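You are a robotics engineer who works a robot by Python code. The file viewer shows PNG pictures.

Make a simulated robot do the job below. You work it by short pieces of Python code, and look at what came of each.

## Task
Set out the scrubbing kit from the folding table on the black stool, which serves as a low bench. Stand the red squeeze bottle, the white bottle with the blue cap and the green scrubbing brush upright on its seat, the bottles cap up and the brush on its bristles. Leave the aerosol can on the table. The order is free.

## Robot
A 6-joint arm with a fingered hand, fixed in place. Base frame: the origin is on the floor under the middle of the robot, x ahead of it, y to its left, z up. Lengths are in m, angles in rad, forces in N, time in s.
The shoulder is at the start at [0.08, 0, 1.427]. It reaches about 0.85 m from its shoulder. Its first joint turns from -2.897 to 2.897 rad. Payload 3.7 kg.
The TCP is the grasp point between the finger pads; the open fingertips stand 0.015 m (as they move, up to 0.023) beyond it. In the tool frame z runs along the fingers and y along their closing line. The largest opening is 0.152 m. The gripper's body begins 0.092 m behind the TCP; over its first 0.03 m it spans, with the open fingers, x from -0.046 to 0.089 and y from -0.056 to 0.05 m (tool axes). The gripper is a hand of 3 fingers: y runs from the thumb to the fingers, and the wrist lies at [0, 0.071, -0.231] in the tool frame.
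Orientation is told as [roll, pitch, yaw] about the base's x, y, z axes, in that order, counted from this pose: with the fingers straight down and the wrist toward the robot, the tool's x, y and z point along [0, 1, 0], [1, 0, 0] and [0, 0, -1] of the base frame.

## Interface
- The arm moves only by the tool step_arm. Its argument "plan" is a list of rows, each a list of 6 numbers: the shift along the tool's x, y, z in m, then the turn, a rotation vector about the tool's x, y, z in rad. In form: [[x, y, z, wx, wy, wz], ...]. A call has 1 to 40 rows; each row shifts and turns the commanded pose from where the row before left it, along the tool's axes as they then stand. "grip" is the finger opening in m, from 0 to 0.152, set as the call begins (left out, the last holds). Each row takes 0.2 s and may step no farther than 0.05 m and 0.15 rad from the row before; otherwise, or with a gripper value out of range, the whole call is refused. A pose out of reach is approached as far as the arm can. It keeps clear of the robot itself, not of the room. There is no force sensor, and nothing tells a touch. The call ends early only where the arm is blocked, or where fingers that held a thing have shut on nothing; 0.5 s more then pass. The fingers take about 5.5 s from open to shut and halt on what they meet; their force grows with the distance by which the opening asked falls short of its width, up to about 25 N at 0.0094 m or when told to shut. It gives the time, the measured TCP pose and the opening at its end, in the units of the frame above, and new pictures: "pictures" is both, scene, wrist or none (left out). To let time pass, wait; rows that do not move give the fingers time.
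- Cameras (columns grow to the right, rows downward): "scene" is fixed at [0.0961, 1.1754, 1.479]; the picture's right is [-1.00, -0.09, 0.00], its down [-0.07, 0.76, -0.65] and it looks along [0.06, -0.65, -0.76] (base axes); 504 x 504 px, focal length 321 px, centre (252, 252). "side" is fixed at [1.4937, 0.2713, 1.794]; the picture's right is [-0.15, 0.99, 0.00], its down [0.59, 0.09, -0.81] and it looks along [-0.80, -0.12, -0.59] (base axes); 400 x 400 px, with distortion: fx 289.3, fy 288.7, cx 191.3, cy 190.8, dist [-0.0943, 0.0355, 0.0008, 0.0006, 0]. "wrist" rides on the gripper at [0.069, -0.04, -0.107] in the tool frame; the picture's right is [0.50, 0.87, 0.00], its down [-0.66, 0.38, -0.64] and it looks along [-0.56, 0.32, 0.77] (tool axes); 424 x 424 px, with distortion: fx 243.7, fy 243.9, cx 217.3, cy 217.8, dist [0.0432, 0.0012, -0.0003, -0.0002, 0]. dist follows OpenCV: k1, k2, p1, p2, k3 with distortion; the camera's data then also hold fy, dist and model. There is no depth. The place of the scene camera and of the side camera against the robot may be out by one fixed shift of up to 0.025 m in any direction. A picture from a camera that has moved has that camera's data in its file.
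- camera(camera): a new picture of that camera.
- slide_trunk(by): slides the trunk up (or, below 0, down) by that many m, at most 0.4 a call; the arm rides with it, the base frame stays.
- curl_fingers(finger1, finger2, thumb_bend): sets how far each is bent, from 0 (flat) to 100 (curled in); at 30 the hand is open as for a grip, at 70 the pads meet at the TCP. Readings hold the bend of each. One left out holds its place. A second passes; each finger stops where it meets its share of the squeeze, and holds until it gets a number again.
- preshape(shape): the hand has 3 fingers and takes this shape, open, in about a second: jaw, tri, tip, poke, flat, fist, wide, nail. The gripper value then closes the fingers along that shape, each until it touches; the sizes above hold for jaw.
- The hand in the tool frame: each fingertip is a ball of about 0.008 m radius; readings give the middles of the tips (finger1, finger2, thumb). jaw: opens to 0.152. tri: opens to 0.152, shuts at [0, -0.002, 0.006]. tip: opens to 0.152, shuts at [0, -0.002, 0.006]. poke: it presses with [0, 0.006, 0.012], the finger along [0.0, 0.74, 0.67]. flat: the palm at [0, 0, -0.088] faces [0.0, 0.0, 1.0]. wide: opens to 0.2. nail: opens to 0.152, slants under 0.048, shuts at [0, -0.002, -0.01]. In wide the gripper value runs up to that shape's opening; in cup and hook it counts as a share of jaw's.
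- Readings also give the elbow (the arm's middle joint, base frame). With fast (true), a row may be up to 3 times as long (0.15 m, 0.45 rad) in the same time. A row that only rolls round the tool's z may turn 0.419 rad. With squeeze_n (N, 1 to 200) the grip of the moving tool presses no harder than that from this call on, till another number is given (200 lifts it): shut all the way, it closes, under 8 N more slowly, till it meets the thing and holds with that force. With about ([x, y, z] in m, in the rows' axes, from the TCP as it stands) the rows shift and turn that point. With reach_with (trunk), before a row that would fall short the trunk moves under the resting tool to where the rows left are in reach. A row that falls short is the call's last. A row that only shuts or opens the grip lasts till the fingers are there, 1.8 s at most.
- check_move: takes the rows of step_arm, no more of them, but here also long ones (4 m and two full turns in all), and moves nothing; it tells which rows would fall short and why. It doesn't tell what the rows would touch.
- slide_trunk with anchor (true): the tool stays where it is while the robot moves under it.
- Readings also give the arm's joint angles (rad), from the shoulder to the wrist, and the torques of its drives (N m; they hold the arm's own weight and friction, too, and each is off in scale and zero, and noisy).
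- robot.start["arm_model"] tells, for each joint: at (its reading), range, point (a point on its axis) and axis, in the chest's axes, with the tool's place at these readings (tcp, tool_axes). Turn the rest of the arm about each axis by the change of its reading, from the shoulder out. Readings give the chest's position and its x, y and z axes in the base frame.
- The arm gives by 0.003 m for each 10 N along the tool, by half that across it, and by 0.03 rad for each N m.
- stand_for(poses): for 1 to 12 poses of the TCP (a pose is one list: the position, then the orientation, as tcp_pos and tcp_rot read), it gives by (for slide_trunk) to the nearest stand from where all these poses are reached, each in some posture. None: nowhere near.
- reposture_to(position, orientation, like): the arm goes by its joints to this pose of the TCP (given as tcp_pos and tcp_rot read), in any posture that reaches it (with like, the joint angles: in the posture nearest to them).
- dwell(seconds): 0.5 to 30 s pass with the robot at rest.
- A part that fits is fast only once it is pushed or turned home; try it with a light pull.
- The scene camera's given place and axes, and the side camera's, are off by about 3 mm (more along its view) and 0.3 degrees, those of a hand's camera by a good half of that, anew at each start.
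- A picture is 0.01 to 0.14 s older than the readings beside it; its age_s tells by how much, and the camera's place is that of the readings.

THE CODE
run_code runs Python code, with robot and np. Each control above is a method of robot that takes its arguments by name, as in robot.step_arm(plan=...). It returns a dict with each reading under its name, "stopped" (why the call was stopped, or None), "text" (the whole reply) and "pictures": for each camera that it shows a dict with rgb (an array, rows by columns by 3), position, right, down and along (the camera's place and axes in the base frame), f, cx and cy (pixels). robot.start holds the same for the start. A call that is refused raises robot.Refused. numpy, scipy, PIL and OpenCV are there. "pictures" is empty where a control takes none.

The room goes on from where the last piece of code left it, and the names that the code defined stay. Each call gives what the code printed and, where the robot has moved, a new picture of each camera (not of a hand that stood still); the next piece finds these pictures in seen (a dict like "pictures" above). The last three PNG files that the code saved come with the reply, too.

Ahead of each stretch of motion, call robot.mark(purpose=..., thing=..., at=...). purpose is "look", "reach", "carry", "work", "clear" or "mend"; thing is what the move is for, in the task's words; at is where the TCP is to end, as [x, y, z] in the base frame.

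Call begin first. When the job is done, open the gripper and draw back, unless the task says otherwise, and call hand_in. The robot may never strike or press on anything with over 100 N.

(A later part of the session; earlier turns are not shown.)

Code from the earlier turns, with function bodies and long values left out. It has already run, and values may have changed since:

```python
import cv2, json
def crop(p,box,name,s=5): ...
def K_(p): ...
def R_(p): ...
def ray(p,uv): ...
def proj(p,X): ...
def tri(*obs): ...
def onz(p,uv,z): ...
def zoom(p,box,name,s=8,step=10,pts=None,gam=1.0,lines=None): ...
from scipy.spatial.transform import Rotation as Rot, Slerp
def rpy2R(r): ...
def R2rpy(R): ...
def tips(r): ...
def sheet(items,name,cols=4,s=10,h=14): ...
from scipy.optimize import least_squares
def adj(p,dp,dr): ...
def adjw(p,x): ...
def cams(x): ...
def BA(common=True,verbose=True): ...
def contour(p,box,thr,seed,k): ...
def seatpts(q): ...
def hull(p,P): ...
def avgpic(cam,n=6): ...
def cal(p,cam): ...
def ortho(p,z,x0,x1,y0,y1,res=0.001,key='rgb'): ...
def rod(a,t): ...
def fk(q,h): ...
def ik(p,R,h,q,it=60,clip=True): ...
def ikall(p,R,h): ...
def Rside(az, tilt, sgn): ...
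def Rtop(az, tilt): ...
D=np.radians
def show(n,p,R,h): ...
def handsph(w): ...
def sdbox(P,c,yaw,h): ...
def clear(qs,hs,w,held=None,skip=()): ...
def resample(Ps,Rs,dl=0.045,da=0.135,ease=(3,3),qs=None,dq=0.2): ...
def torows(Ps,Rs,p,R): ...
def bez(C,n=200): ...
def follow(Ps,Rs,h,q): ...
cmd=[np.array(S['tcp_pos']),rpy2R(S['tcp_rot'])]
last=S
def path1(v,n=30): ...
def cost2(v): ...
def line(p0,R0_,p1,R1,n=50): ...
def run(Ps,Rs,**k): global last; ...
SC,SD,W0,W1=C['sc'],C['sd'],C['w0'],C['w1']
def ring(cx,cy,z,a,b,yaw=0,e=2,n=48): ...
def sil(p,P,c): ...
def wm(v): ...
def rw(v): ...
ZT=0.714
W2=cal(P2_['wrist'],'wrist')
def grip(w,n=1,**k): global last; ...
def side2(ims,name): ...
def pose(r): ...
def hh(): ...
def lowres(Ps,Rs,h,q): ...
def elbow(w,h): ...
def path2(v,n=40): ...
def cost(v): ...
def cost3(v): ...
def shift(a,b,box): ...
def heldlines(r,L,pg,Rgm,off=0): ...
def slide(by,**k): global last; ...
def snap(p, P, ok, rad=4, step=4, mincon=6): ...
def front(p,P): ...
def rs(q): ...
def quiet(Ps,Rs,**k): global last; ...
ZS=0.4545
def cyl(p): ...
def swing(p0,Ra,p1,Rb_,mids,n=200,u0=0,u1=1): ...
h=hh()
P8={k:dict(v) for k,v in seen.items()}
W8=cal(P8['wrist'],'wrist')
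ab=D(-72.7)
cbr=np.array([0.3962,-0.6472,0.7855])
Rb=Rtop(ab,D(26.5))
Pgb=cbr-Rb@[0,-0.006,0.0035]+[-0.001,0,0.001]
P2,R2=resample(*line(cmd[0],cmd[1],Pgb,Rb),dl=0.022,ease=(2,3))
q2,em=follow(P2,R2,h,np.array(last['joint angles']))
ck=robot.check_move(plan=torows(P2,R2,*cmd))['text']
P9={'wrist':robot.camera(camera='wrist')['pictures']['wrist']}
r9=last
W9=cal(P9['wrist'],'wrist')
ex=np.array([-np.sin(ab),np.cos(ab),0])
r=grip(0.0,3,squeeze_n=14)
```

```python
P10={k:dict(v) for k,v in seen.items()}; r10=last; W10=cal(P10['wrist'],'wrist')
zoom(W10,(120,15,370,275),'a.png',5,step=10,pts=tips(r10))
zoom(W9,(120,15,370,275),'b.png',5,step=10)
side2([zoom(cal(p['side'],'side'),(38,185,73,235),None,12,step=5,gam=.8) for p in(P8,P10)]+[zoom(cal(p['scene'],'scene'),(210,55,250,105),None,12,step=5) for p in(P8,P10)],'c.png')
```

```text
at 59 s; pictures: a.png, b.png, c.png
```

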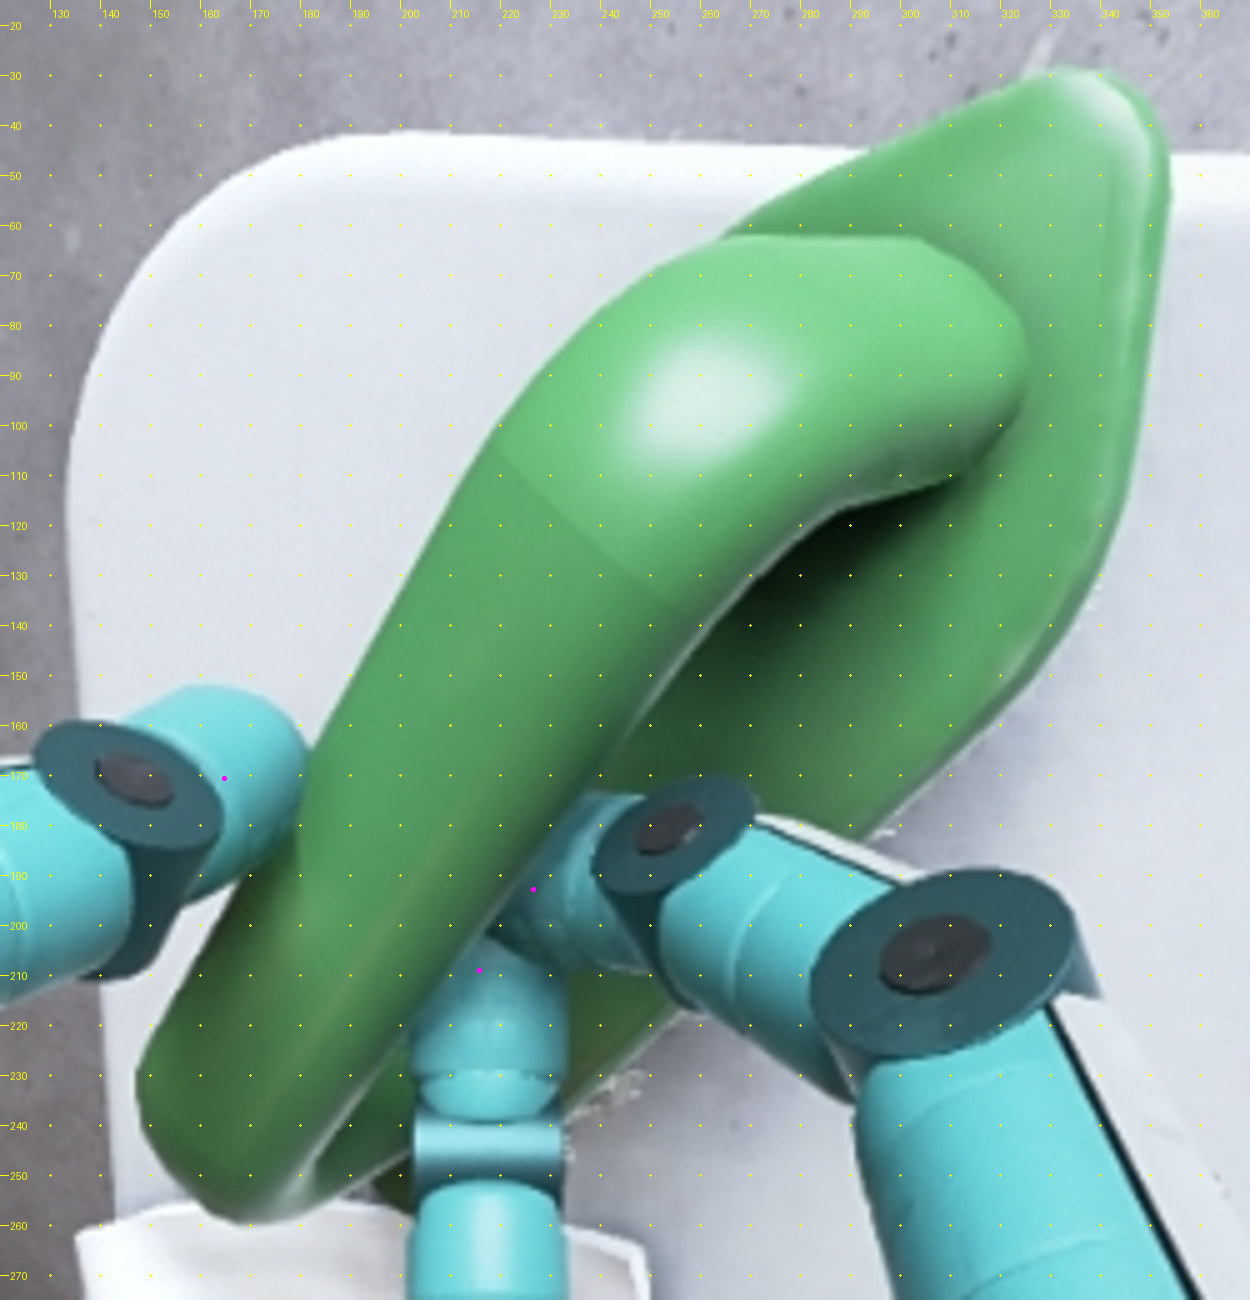

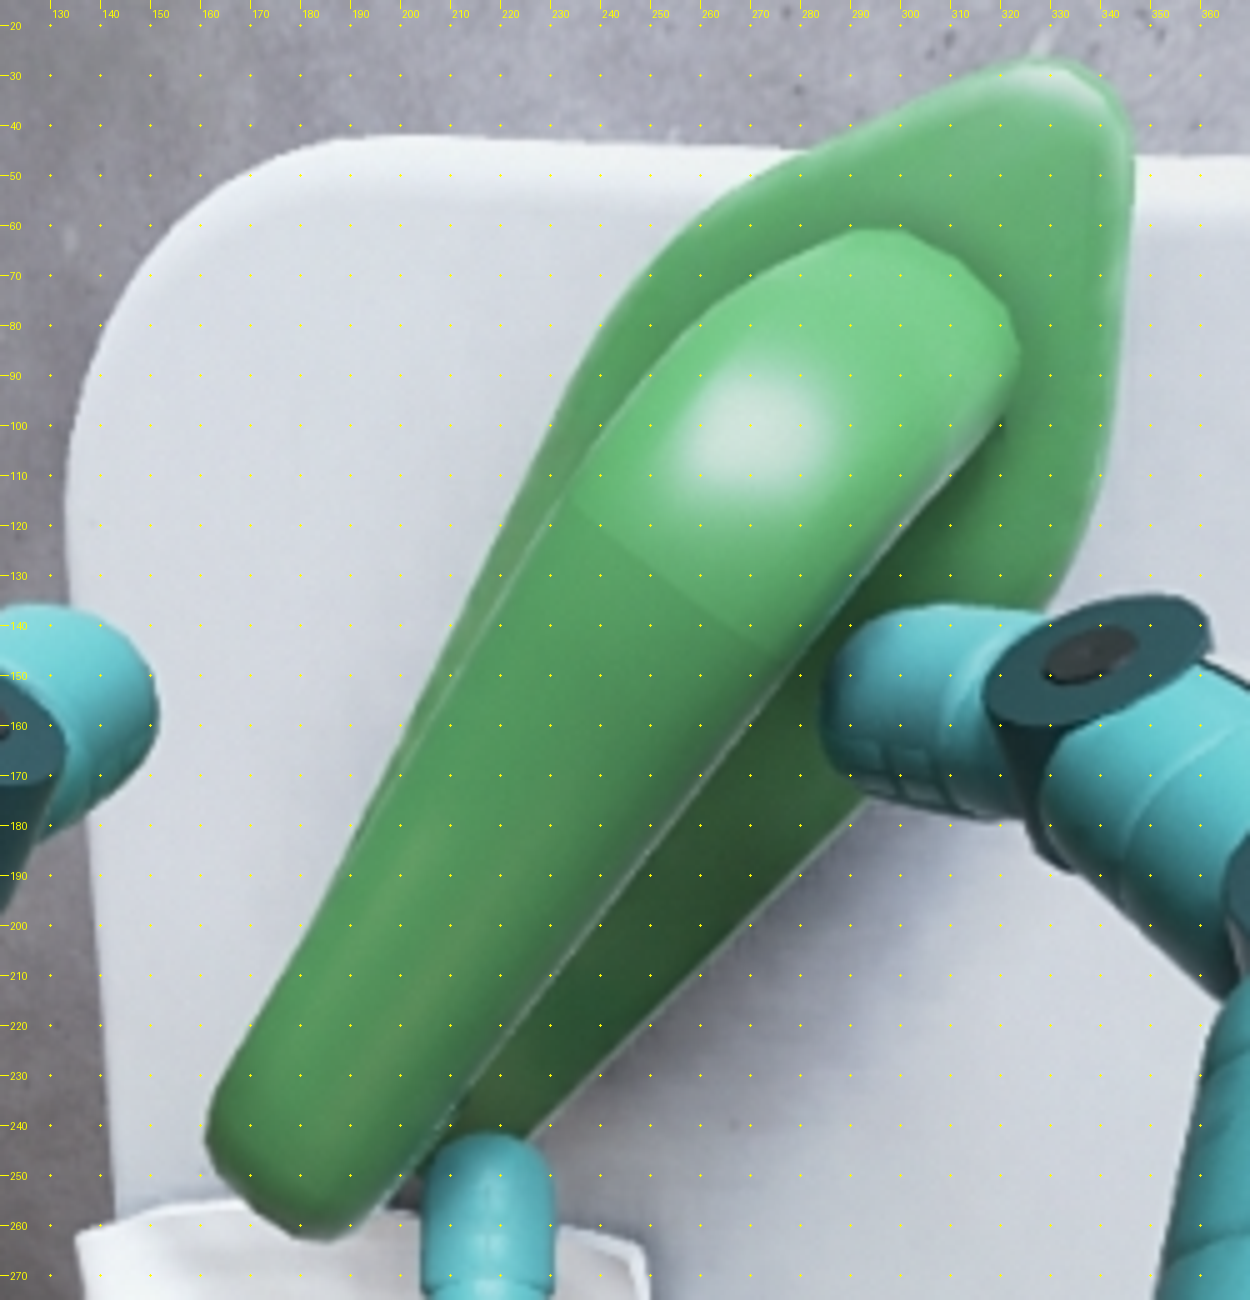

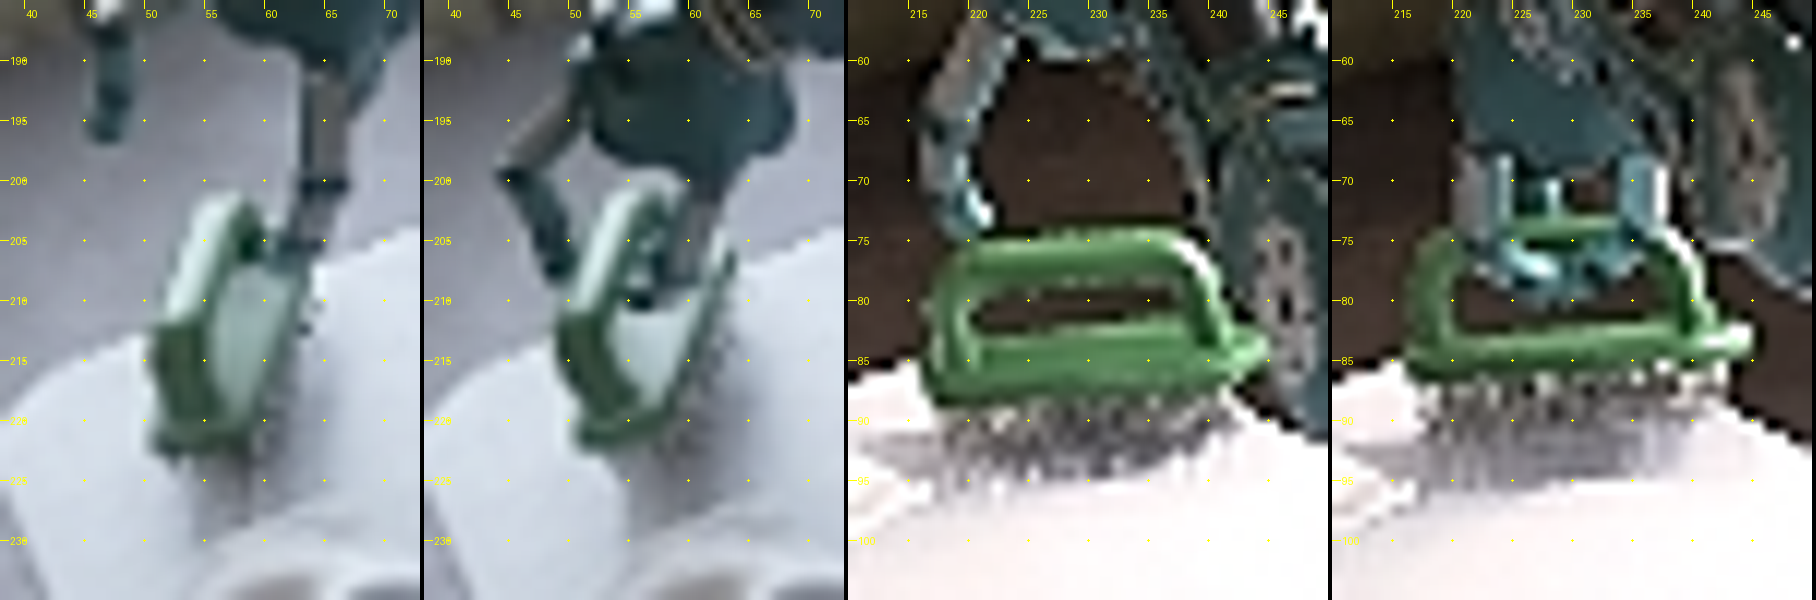

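```python
from scipy.spatial import ConvexHull
def greenpts(p,box,step=3,excl=2):
    a=cv2.resize(p['rgb'][box[1]:box[3],box[0]:box[2]].astype(np.float32),None,fx=3,fy=3,interpolation=cv2.INTER_CUBIC)
    R,G,B_=a[...,0],a[...,1],a[...,2]
    m=((G-np.maximum(R,B_))>0.10*G)&(G>35)
    teal=(((G-R)>0.18*G)&((B_-R)>0.18*G)).astype(np.uint8); teal=cv2.dilate(cv2.morphologyEx(teal,cv2.MORPH_OPEN,np.ones((4,4))),np.ones((6*excl+1,)*2))
    cs,_=cv2.findContours(cv2.morphologyEx(m.astype(np.uint8),cv2.MORPH_CLOSE,np.ones((5,5))),cv2.RETR_EXTERNAL,cv2.CHAIN_APPROX_NONE)
    c=max(cs,key=cv2.contourArea)[::3*step,0,:]; c=c[teal[c[:,1],c[:,0]]==0]
    return (c+0.5)/3+box[:2]
k=np.arange(90)+.5;SP=np.c_[np.sqrt(1-(1-k/45)**2)*np.cos(k*2.39996),np.sqrt(1-(1-k/45)**2)*np.sin(k*2.39996),1-k/45]
def bparts(m):
    xn,x1,x2,xr,wn,w1,w2,wr_,zb,tb,ry,rz,zh,pa,pb,ca,cb_,ma,mb,zm=m
    base=np.vstack([SP*tb+[x_,s_*w_,zb] for x_,w_ in((xn,wn),(x1,w1),(x2,w2),(xr,wr_)) for s_ in(-1,1)])
    nodes=[(pa,zb+.004),(ma,zm),(ca,zh),(cb_,zh),(mb,zm),(pb,zb+.004)]
    E=SP*[rz,ry,rz]
    return [base]+[np.vstack([E+[a[0],0,a[1]],E+[b[0],0,b[1]]]) for a,b in zip(nodes[:-1],nodes[1:])]
def usil(p,parts,c): return np.min([sil(p,P,c) for P in parts],0)
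bv=[(W8,greenpts(W8,(160,10,330,220),5)),(W9,greenpts(W9,(120,15,370,275),6)),(W1,greenpts(W1,(62,165,140,232),2)),(W2,greenpts(W2,(80,125,158,192),2)),(SC,greenpts(SC,(212,70,250,95),2))]
m0=np.array([-0.078,-0.04,0.0,0.064,0.004,0.022,0.022,0.015,0.028,0.006,0.011,0.009,0.0715,-0.058,0.058,-0.04,0.045,-0.054,0.057,0.06])
def place_(parts,t,R): return [P@R.T+t for P in parts]
def rb(v):
    pr=place_(bparts(v[3:]),np.array([v[0],v[1],ZT]),Rot.from_euler('z',v[2]).as_matrix())
    return np.r_[np.concatenate([usil(p,pr,c) for p,c in bv]),(v[3:]-m0)/0.01]
s=least_squares(rb,np.r_[cbr[:2],D(17.3),m0],x_scale=0.01,loss='cauchy',f_scale=1,max_nfev=25);vb=s.x;mb=vb[3:];print(vb.round(4).tolist(),np.median(abs(s.fun)))
BP=bparts(mb)
def fitpose(views_,t,R):
    f=lambda v:np.r_[np.concatenate([usil(p,place_(BP,t+v[:3],R@Rot.from_rotvec(v[3:]).as_matrix()),c) for p,c in views_]),v[:3]/0.02]
    s=least_squares(f,np.zeros(6),x_scale=[.01]*3+[.1]*3,loss='soft_l1',f_scale=1);s=least_squares(f,s.x,x_scale=[.01]*3+[.1]*3,loss='cauchy',f_scale=1)
    print('fit',s.x[:3]*1000,np.degrees(s.x[3:]),np.median(abs(s.fun)));return t+s.x[:3],R@Rot.from_rotvec(s.x[3:]).as_matrix()
def outl(p,parts): return [P[np.r_[hull(p,P).vertices,hull(p,P).vertices[0]]] for P in parts]
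tb0,Rb0=np.array([vb[0],vb[1],ZT]),Rot.from_euler('z',vb[2]).as_matrix()
tb1,Rb1=fitpose([(W10,greenpts(W10,(120,15,370,275),5))],tb0,Rb0)
side2([zoom(W9,(120,15,370,275),None,3,step=20,lines=outl(W9,place_(BP,tb0,Rb0))),zoom(W10,(120,15,370,275),None,3,step=20,lines=outl(W10,place_(BP,tb1,Rb1)))],'a.png')
sd10,sc10=cal(P10['side'],'side'),cal(P10['scene'],'scene')
side2([zoom(sd10,(38,185,73,235),None,12,step=5,gam=.8,lines=outl(sd10,place_(BP,tb1,Rb1))),zoom(sc10,(210,55,250,105),None,12,step=5,lines=outl(sc10,place_(BP,tb1,Rb1)))],'b.png')
p,R=pose(r10);print('handle in tool',R.T@(tb1+Rb1@[0,0,mb[12]]-p))
```

```text
[0.391, -0.648, 0.3096, -0.071, -0.0509, -0.0401, 0.0659, 0.0008, 0.017, 0.0191, 0.0122, 0.0304, 0.0108, 0.0122, 0.009, 0.0771, -0.0616, 0.065, -0.0477, 0.0446, -0.0517, 0.0595, 0.064] 0.3979360350185175
fit [-2.894  7.071  5.395] [11.308  2.347 -2.434] 0.426755180126122
handle in tool [ 0.006 -0.014 -0.002]
at 59 s; pictures: a.png, b.png
```

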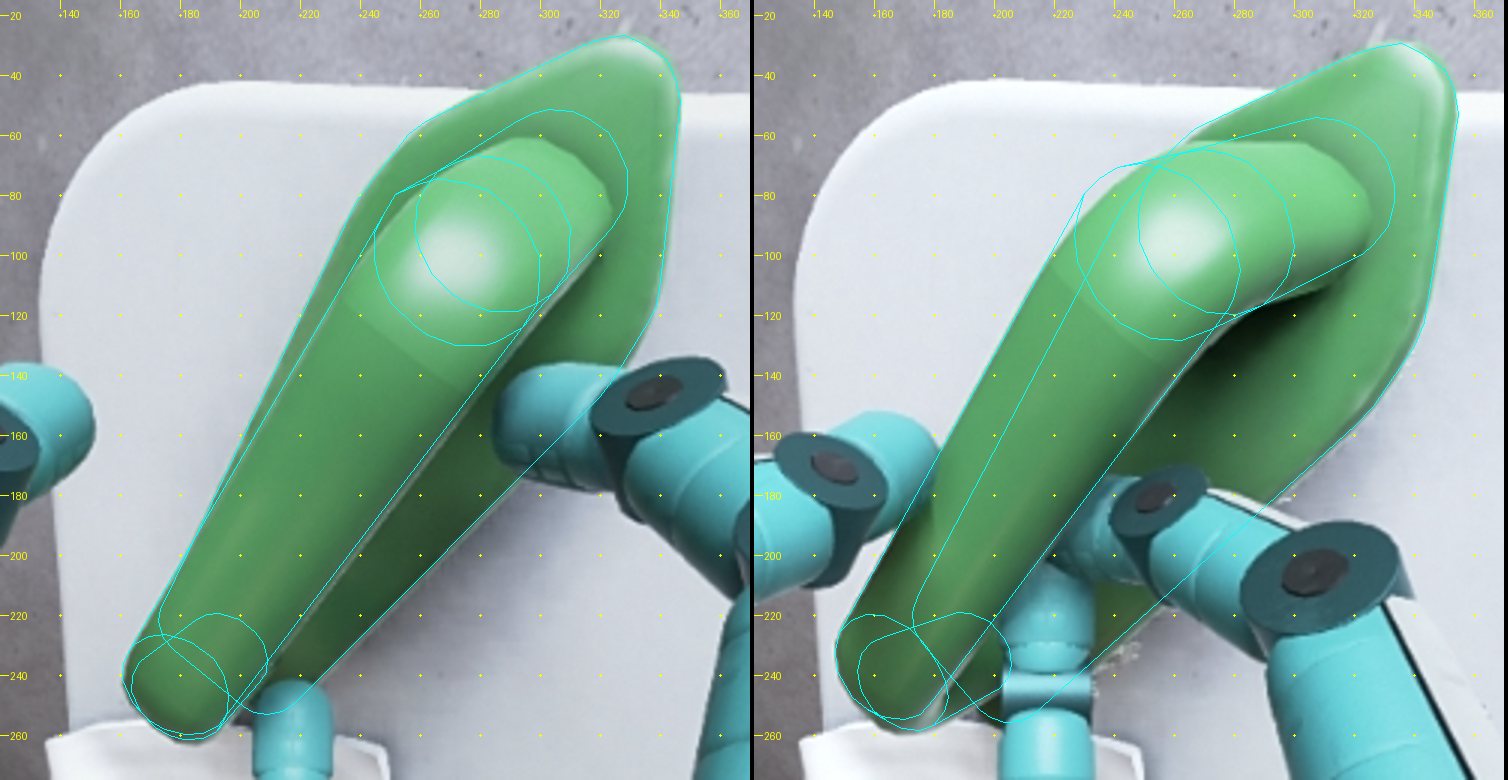

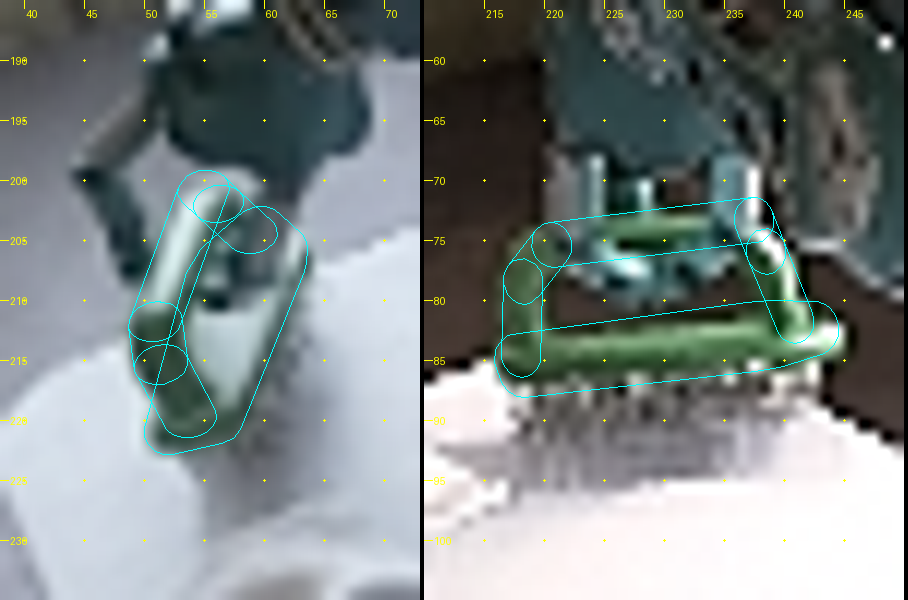

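```python
sig=np.full(20,0.01);sig[[8,9,12]]=[0.0003,0.0001,0.0001];m0[[8,9,12]]=[0.029,0.005,0.072]
def rb(v):
    pr=place_(bparts(v[3:]),np.array([v[0],v[1],ZT]),Rot.from_euler('z',v[2]).as_matrix())
    return np.r_[np.concatenate([np.arcsinh(usil(p,pr,c)) for p,c in bv]),(v[3:]-m0)/sig]
s=least_squares(rb,np.r_[cbr[:2],D(17.3),m0],x_scale=0.01,max_nfev=25);vb=s.x;mb=vb[3:];print(vb.round(4).tolist(),np.median(abs(s.fun)))
BP=bparts(mb);tb0,Rb0=np.array([vb[0],vb[1],ZT]),Rot.from_euler('z',vb[2]).as_matrix()
tb1,Rb1=fitpose([(W10,greenpts(W10,(120,15,370,275),5))],tb0,Rb0)
p,R=pose(r10);tbt,Rbt=R.T@(tb1-p),R.T@Rb1;print('handle in tool',tbt+Rbt@[0,0,mb[12]])
HB=np.array([[*(tbt+Rbt@[x_,0,z_]),0.028] for x_ in(-0.058,-0.02,0.02,0.05) for z_ in(0.02,0.06)])
def brushpose(xy,z,axis):
    Rw=Rot.from_euler('z',axis).as_matrix(); R=Rw@Rbt.T; return np.array([*xy,z])-R@tbt,R
Pe,Re=brushpose((0.06,0.765),ZS+0.05+0.35,D(171))
print(Pe,Re)
def planB():
    c0=cyl(cmd[0])
    Pl,Rl=swing(cmd[0],cmd[1],Pe,Re,[c0+[0,-0.01,0.09],[D(-58),0.63,1.05],[D(-30),0.58,1.10],[D(15),0.58,1.10],[D(55),0.67,1.04],[D(84),0.75,0.97]],u0=0.05,u1=0.8)
    return resample(Pl,Rl,dl=0.0495,da=0.14,ease=(3,3))
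PB,RB=planB();qb,em=follow(PB,RB,h,np.array(last['joint angles']));print(len(PB),em,clear(qb,h,0.02,HB,skip=('brush',)))
for P,q in list(zip(PB,qb))[::3]:print(P,q)
print(qb[-1],ik(Pe-[0,0,0.41],Re,h-0.35,qb[-1]))
```

```text
[0.3901, -0.6487, 0.3113, -0.0755, -0.0499, -0.013, 0.0744, 0.0039, 0.0244, 0.0239, 0.0174, 0.028, 0.0051, 0.013, 0.014, 0.072, -0.0633, 0.0625, -0.0445, 0.0451, -0.0385, 0.0567, 0.062] 0.5673907147683492
fit [-3.328  6.459  5.918] [11.091  4.103 -3.049] 0.5834054854164776
handle in tool [ 0.005 -0.012  0.002]
[0.053 0.755 0.921] [[ 0.993 -0.121  0.01 ]
 [-0.101 -0.784  0.612]
 [-0.066 -0.609 -0.79 ]]
42 0.017826949322144063 {('hand', 'table'): (0.062, 0), ('arm', 'toaster'): (0.069, 11), ('arm', 'red'): (0.068, 18), ('arm', 'column'): (0.075, 41), ('held', 'table'): (0.009, 0), ('held', 'can'): (0.098, 10)}
[ 0.393 -0.639  0.803] [ 1.069  0.868  0.     0.856 -0.329 -0.596 -2.786]
[ 0.406 -0.596  0.924] [ 1.022  0.859  0.     1.345 -0.212 -1.046 -2.952]
[ 0.459 -0.508  1.027] [ 0.879  0.93   0.     1.656 -0.186 -1.392 -3.002]
[ 0.536 -0.395  1.075] [ 0.66   0.98   0.     1.805 -0.182 -1.561 -3.002]
[ 0.604 -0.266  1.092] [ 0.417  0.99   0.     1.88  -0.181 -1.623 -3.002]
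[ 0.649 -0.127  1.097] [ 0.167  0.986  0.     1.915 -0.179 -1.635 -3.002]
[0.665 0.018 1.096] [-0.082  0.974  0.     1.92  -0.176 -1.61  -3.002]
[0.654 0.164 1.089] [-0.326  0.955  0.     1.89  -0.172 -1.544 -3.002]
[0.617 0.304 1.075] [-0.561  0.934  0.     1.821 -0.168 -1.438 -3.002]
[0.554 0.435 1.056] [-0.784  0.919  0.     1.715 -0.168 -1.302 -2.996]
[0.467 0.551 1.034] [-0.995  0.914  0.     1.579 -0.172 -1.148 -2.968]
[0.359 0.645 1.009] [-1.198  0.933  0.     1.407 -0.185 -0.996 -2.939]
[0.234 0.714 0.979] [-1.392  0.959  0.     1.215 -0.207 -0.832 -2.9  ]
[0.098 0.751 0.939] [-1.579  0.977  0.     1.011 -0.252 -0.652 -2.839]
[-1.638  0.973  0.     0.948 -0.276 -0.587 -2.809] (array([-1.638,  0.937,  0.   ,  0.797, -0.389, -0.409, -2.681]), np.float64(1.5843799680313576e-06))
at 59 s; pictures: none, as the robot has not moved
```

```python
Rb1c=Rb0@Rot.from_rotvec(D([11.3,1,-2.5])).as_matrix(); hc=tbt+Rbt@[0,0,mb[12]]; Rbt=R.T@Rb1c; tbt=hc-Rbt@[0,0,mb[12]]
Pe,Re=brushpose((0.06,0.765),ZS+0.05+0.35,D(168))
def planB():
    c0=cyl(cmd[0])
    Pl,Rl=swing(cmd[0],cmd[1],Pe,Re,[c0+[0,-0.01,0.09],[D(-58),0.63,1.04],[D(-30),0.58,1.08],[D(15),0.58,1.085],[D(55),0.66,1.03],[D(84),0.74,0.96]],u0=0.05,u1=0.5)
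    t=np.linspace(0,1,len(Pl)); Rl=[Rot.from_euler('z',-D(8)*np.clip((u-0.04)/0.2,0,1)*np.clip((1-u)/0.4,0,1)).as_matrix()@R for u,R in zip(t,Rl)]
    return resample(Pl,Rl,dl=0.048,da=0.14,ease=(4,4))
PB,RB=planB();qb,em=follow(PB,RB,h,np.array(last['joint angles']));print(len(PB),em,qb[:,6].min(),clear(qb,h,0.02,HB,skip=('brush',)))
ck=robot.check_move(plan=torows(PB[2:],RB[2:],*cmd)[:40])['text'];print(ck)
assert ck.startswith('every row') and em<1e-3 and len(PB)<=43
robot.mark(purpose='carry',thing='green scrubbing brush',at=(Pe-[0,0,0.40]).tolist())
r=run(PB[:3],RB[:3],pictures='wrist')
Wn=cal(r['pictures']['wrist'],'wrist');p,R=pose(r)
_=fitpose([(Wn,greenpts(Wn,(100,0,400,300),5))],p+R@tbt,R@Rbt)
```

```text
44 0.00014804067293884828 -2.982915119745909 {('hand', 'table'): (0.058, 0), ('arm', 'toaster'): (0.057, 11), ('arm', 'red'): (0.069, 18), ('arm', 'column'): (0.07, 43), ('held', 'table'): (0.004, 0), ('held', 'toaster'): (0.095, 10), ('held', 'can'): (0.084, 11)}
every row is in reach
fingertips at the last pose, as now bent (base frame): [[0.09, 0.748, 0.926], [0.078, 0.751, 0.927], [0.091, 0.777, 0.946]]
Traceback (most recent call last):
  File "code41", line 11, in <module>
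    assert ck.startswith('every row') and em<1e-3 and len(PB)<=43
           ^^^^^^^^^^^^^^^^^^^^^^^^^^^^^^^^^^^^^^^^^^^^^^^^^^^^^^
AssertionError
at 59 s; pictures: scene, wrist, side
```

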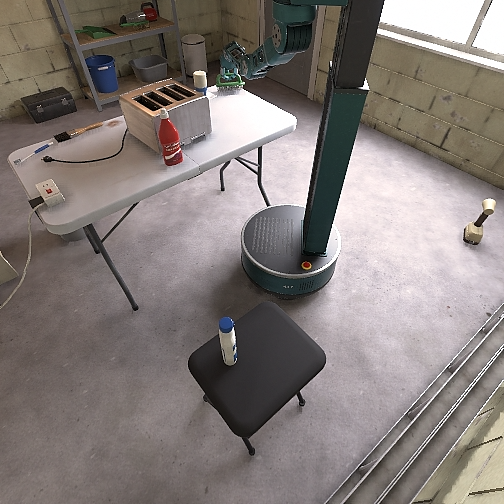

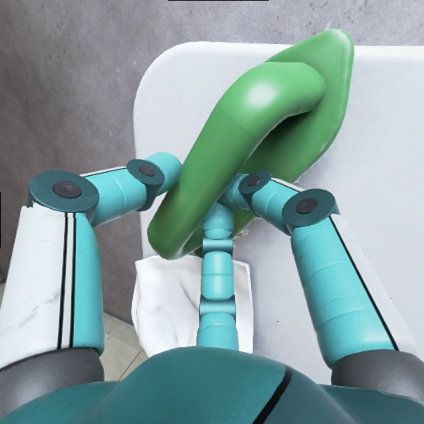

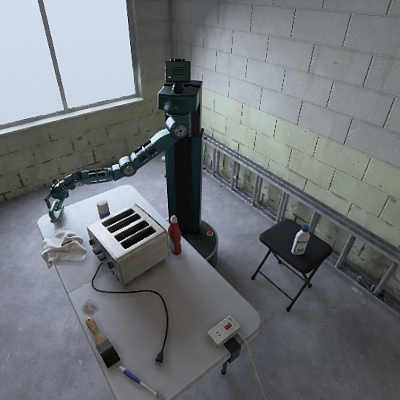

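```python
Pl1=cmd[0]+[0,0.002,0.035]
def planB(p0):
    c0=cyl(p0)
    Pl,Rl=swing(p0,cmd[1],Pe,Re,[c0+[0,-0.01,0.07],[D(-57),0.63,1.04],[D(-30),0.58,1.08],[D(15),0.58,1.085],[D(55),0.65,1.03],[D(84),0.74,0.95]],u0=0.02,u1=0.5)
    t=np.linspace(0,1,len(Pl)); Rl=[Rot.from_euler('z',-D(10)*np.clip(u/0.14,0,1)*np.clip((1-u)/0.5,0,1)).as_matrix()@R for u,R in zip(t,Rl)]
    return resample(Pl,Rl,dl=0.0495,da=0.14,ease=(2,3))
PB,RB=planB(Pl1);qb,em=follow(PB,RB,h,np.array(last['joint angles']));print(len(PB),em,qb[:,6].min(),clear(qb,h,0.02,HB,skip=('brush',)))
robot.mark(purpose='carry',thing='green scrubbing brush',at=(Pe-[0,0,0.40]).tolist())
r=run([cmd[0]*0.65+Pl1*0.35,Pl1],[cmd[1]]*2,pictures='wrist')
Wn=cal(r['pictures']['wrist'],'wrist');p,R=pose(r)
_=fitpose([(Wn,greenpts(Wn,(100,0,400,300),5))],p+R@tbt,R@Rbt)
```

```text
40 9.07483129157999e-05 -2.9662928065105523 {('arm', 'toaster'): (0.058, 9), ('arm', 'red'): (0.07, 15), ('arm', 'column'): (0.07, 39), ('held', 'table'): (0.052, 0), ('held', 'toaster'): (0.095, 8), ('held', 'can'): (0.082, 9)}
t: 59.6
tcp_pos: [0.3971, -0.6394, 0.8213]
tcp_rot: [0.002, 0.461, 1.877]
grip_width: 0.0211
shape: jaw
bend: [71.0, 71.0, 59.0]
fingertips: [[0.0059, 0.0032, 0.0051], [-0.0061, 0.0032, 0.0039], [0.0005, -0.0314, 0.0073]]
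joint angles: [1.065, 0.885, 0.0, 0.892, -0.309, -0.648, -2.812]
joint torques: [-0.3, 18.06, 0.52, 5.95, -0.29, 1.04, 0.11]
elbow: [0.2203, -0.249, 0.9759]
joints allow a turn about the tool's z of: [0.873, 0.0]
trunk travel left (down, up): [-0.527, 0.313]
chest position: [-0.0015, 0.0004, 1.166]
chest axes: [[1.0, 0.0, -0.0001], [0.0, 1.0, 0.0003], [0.0001, -0.0003, 1.0]]
err [ 3.961 -0.818 -0.655] [0.052 0.124 0.193]
fit [-3.146 -0.668  1.167] [-0.534  3.376 -1.073] 0.5839614106264435
at 60 s; pictures: scene, wrist, side
```

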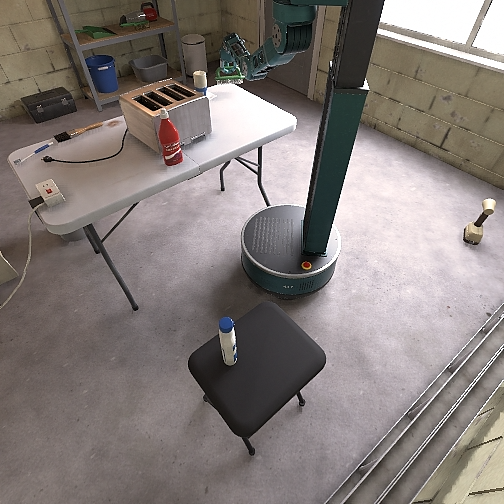

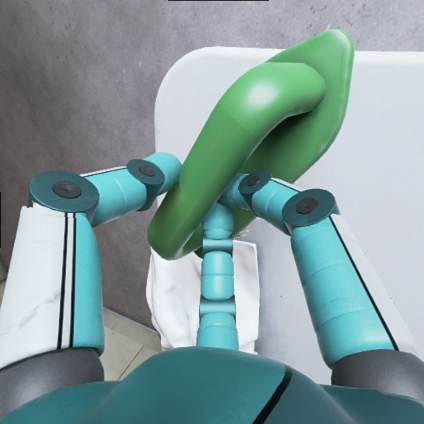

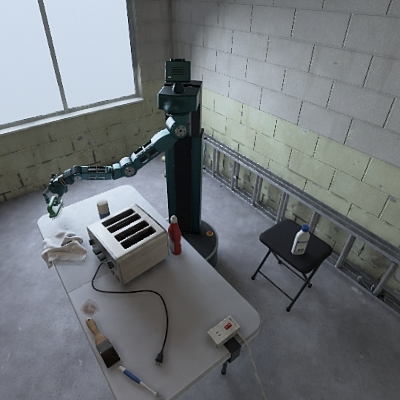

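```python
ck=robot.check_move(plan=torows(PB,RB,*cmd))['text'];print(ck)
if ck.startswith('every row'): r=run(PB,RB)
```

```text
every row is in reach
fingertips at the last pose, as now bent (base frame): [[0.058, 0.753, 0.915], [0.046, 0.755, 0.916], [0.057, 0.782, 0.935]]
t: 68.3
tcp_pos: [0.0536, 0.7549, 0.9225]
tcp_rot: [-0.02, 0.663, -1.75]
grip_width: 0.0173
shape: jaw
bend: [71.0, 71.0, 61.0]
fingertips: [[0.005, 0.0022, 0.006], [-0.0061, 0.0032, 0.0039], [0.0005, -0.0222, 0.004]]
joint angles: [-1.676, 0.983, 0.0, 0.927, -0.469, -0.609, -2.674]
joint torques: [0.26, 19.35, 0.75, 5.98, -0.37, 1.31, 0.13]
elbow: [0.0467, 0.3025, 1.0041]
joints allow a turn about the tool's z of: [0.873, -0.175]
trunk travel left (down, up): [-0.527, 0.313]
chest position: [-0.0012, 0.0001, 1.1659]
chest axes: [[1.0, 0.0, -0.0001], [0.0, 1.0, -0.0004], [0.0001, 0.0004, 1.0]]
err [ 0.886 -0.44   1.633] [0.286 0.109 0.117]
at 68 s; pictures: scene, wrist, side
```

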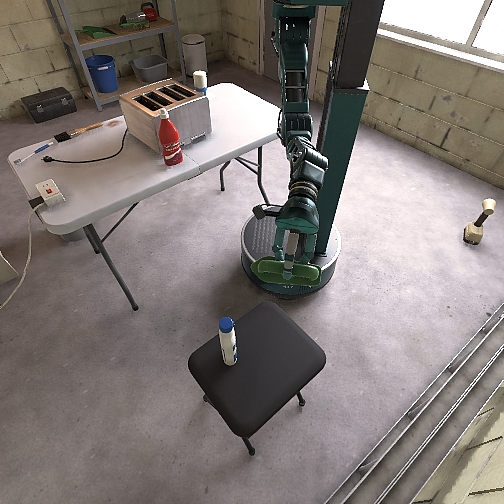

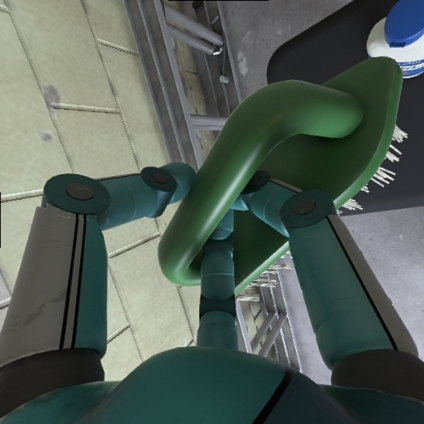

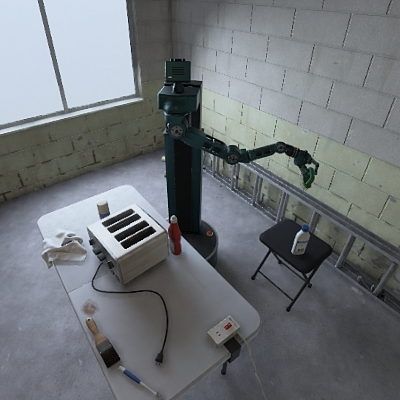

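```python
P11={k:dict(v) for k,v in seen.items()}; r11=last; W11=cal(P11['wrist'],'wrist');sd11,sc11=cal(P11['side'],'side'),cal(P11['scene'],'scene')
side2([zoom(sd11,(285,140,330,200),None,14,step=5,gam=.6,pts=tips(r11)),zoom(sc11,(240,225,330,300),None,11,step=5,gam=.6,pts=tips(r11))],'b.png')
zoom(W11,(140,40,424,320),'a.png',4,step=10,pts=tips(r11),gam=.7)
```

```text
at 68 s; pictures: b.png, a.png
```

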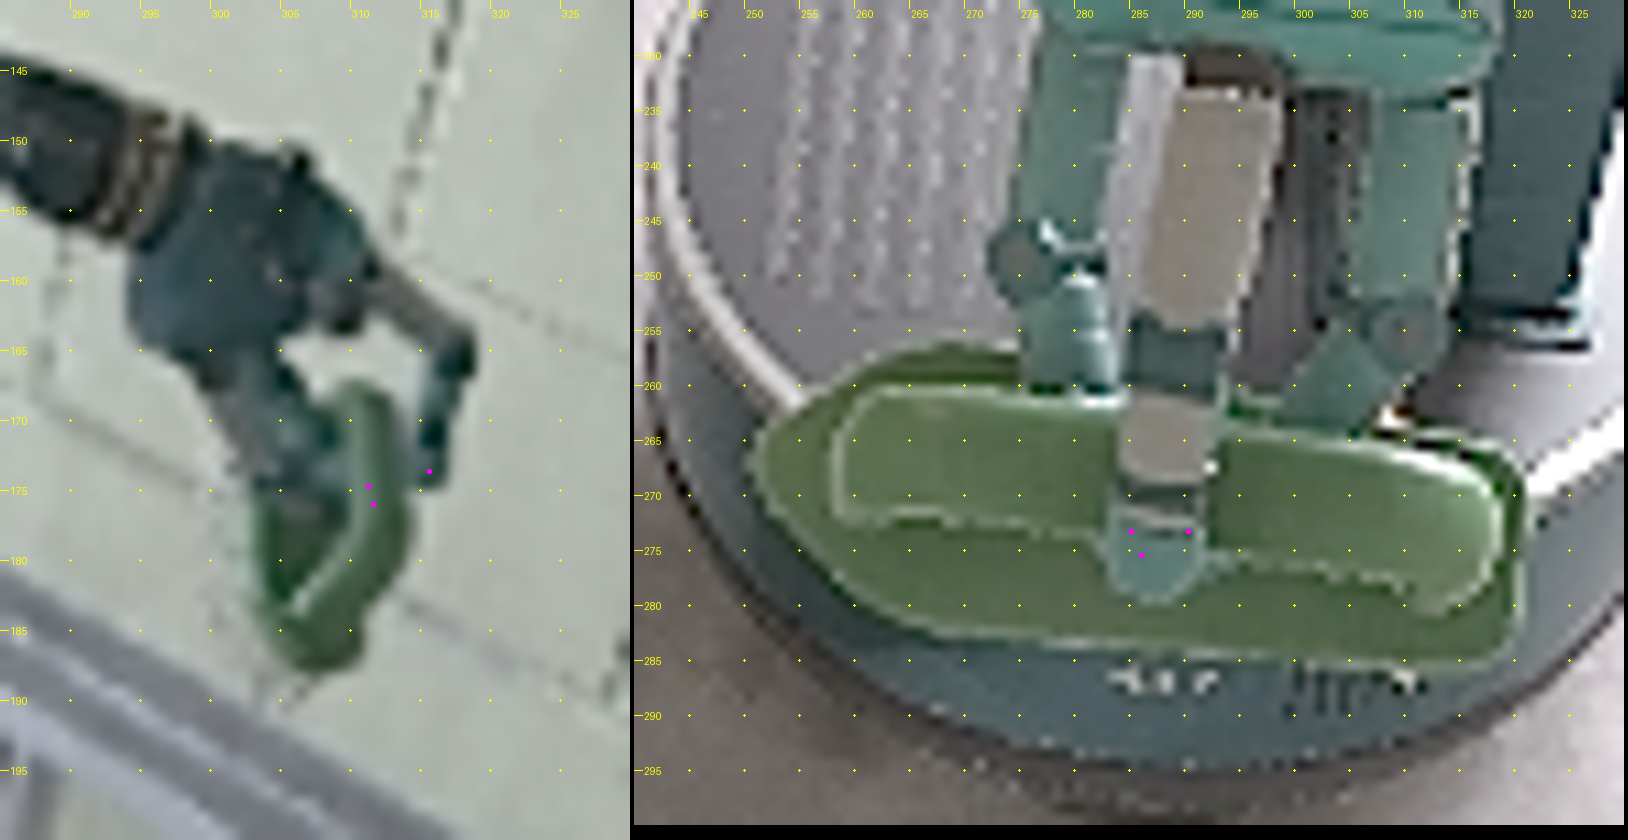

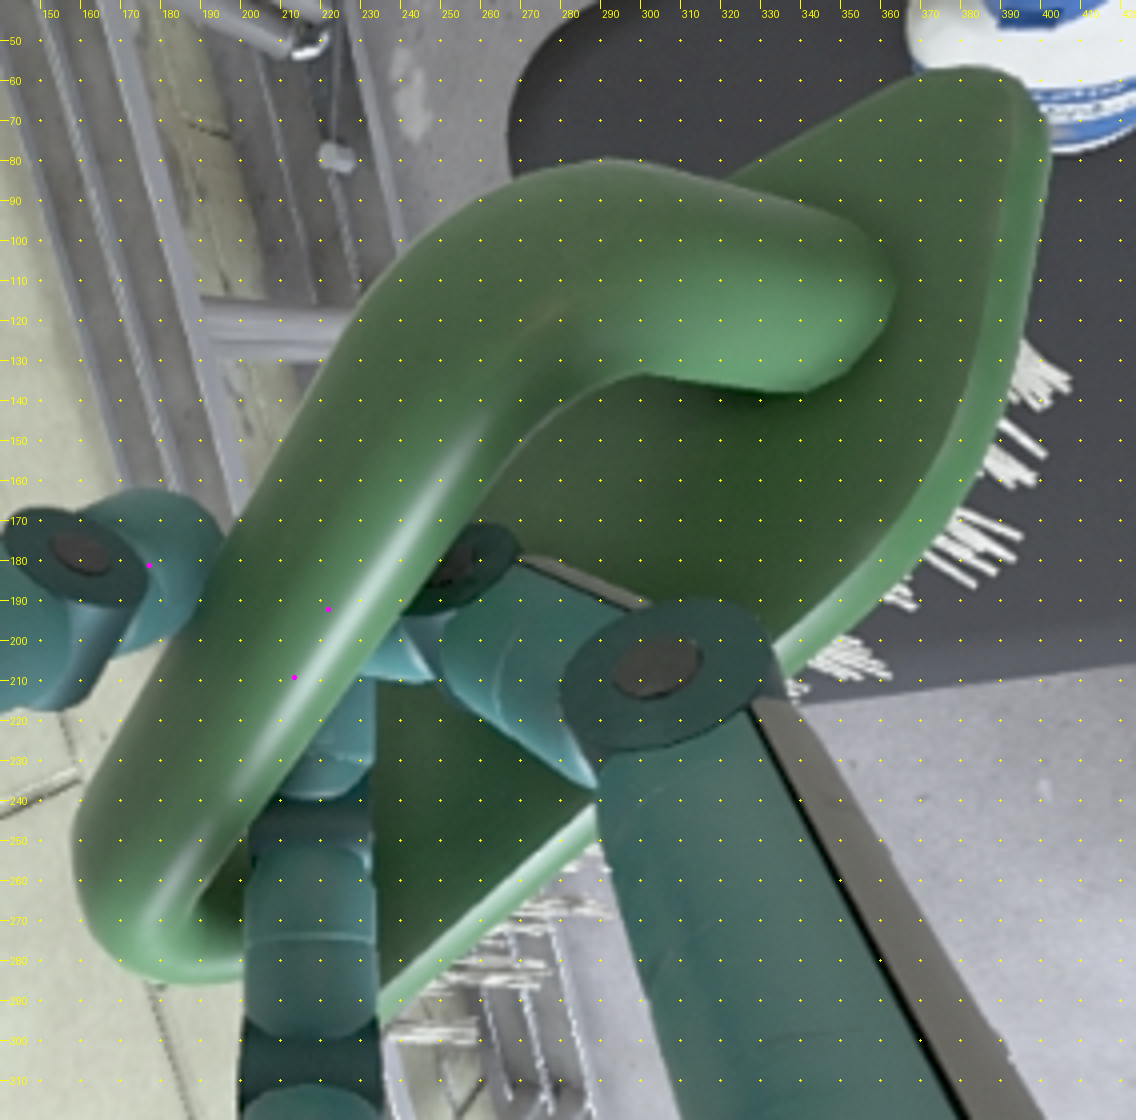

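```python
cW=np.array([(383,56.5),(367,59),(345,71.5),(323,84),(292,80),(265,88),(240,104),(222,131),(200,168),(175,213),(160,243),(160,268),(172,282),(188,286),(240,290),(265,268),(288,250),(338,207),(360,189),(380,166),(392,137),(399,100),(402,75),(396,62)],float)
cS=np.array([(250.5,266),(255,261),(262,257.5),(270,256.3),(312,263.5),(319,266),(321,273),(319.5,283),(313,286),(298,285),(280,283.7),(267,282.3),(260,278.5),(253,271.5)],float)
cD=np.array([(310.5,167),(313,170),(314.5,178),(313,182.5),(310.5,187),(307.5,188),(304,184.5),(303,178)],float)
p,R=pose(r11);Ri=R@Rbt@Rot.from_euler('x',D(25)).as_matrix();ti=p+R@[0.005,-0.009,-0.003]-Ri@[0,0,0.072]
tb2,Rb2=fitpose([(W11,cW),(sc11,cS),(sd11,cD)],ti,Ri)
print('up',Rb2[:,2],np.degrees(Rot.from_matrix(Rb2).as_euler('xyz')),'handle in tool',R.T@(tb2+Rb2@[0,0,0.072]-p),'up in tool',R.T@Rb2[:,2])
pr=place_(BP,tb2,Rb2)
side2([zoom(sd11,(285,140,330,200),None,14,step=5,gam=.6,lines=outl(sd11,pr)),zoom(sc11,(240,225,330,300),None,11,step=5,gam=.6,lines=outl(sc11,pr))],'b.png')
zoom(W11,(140,40,424,320),'a.png',4,step=10,lines=outl(W11,pr),gam=.7)
```

```text
fit [ 4.364 -5.735  0.591] [-2.677  1.98   3.732] 0.5442461312913451
up [0.047 0.373 0.927] [ 22.065   0.169 172.328] handle in tool [ 0.008 -0.004 -0.009] up in tool [-0.03  -0.866 -0.499]
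at 68 s; pictures: b.png, a.png
```

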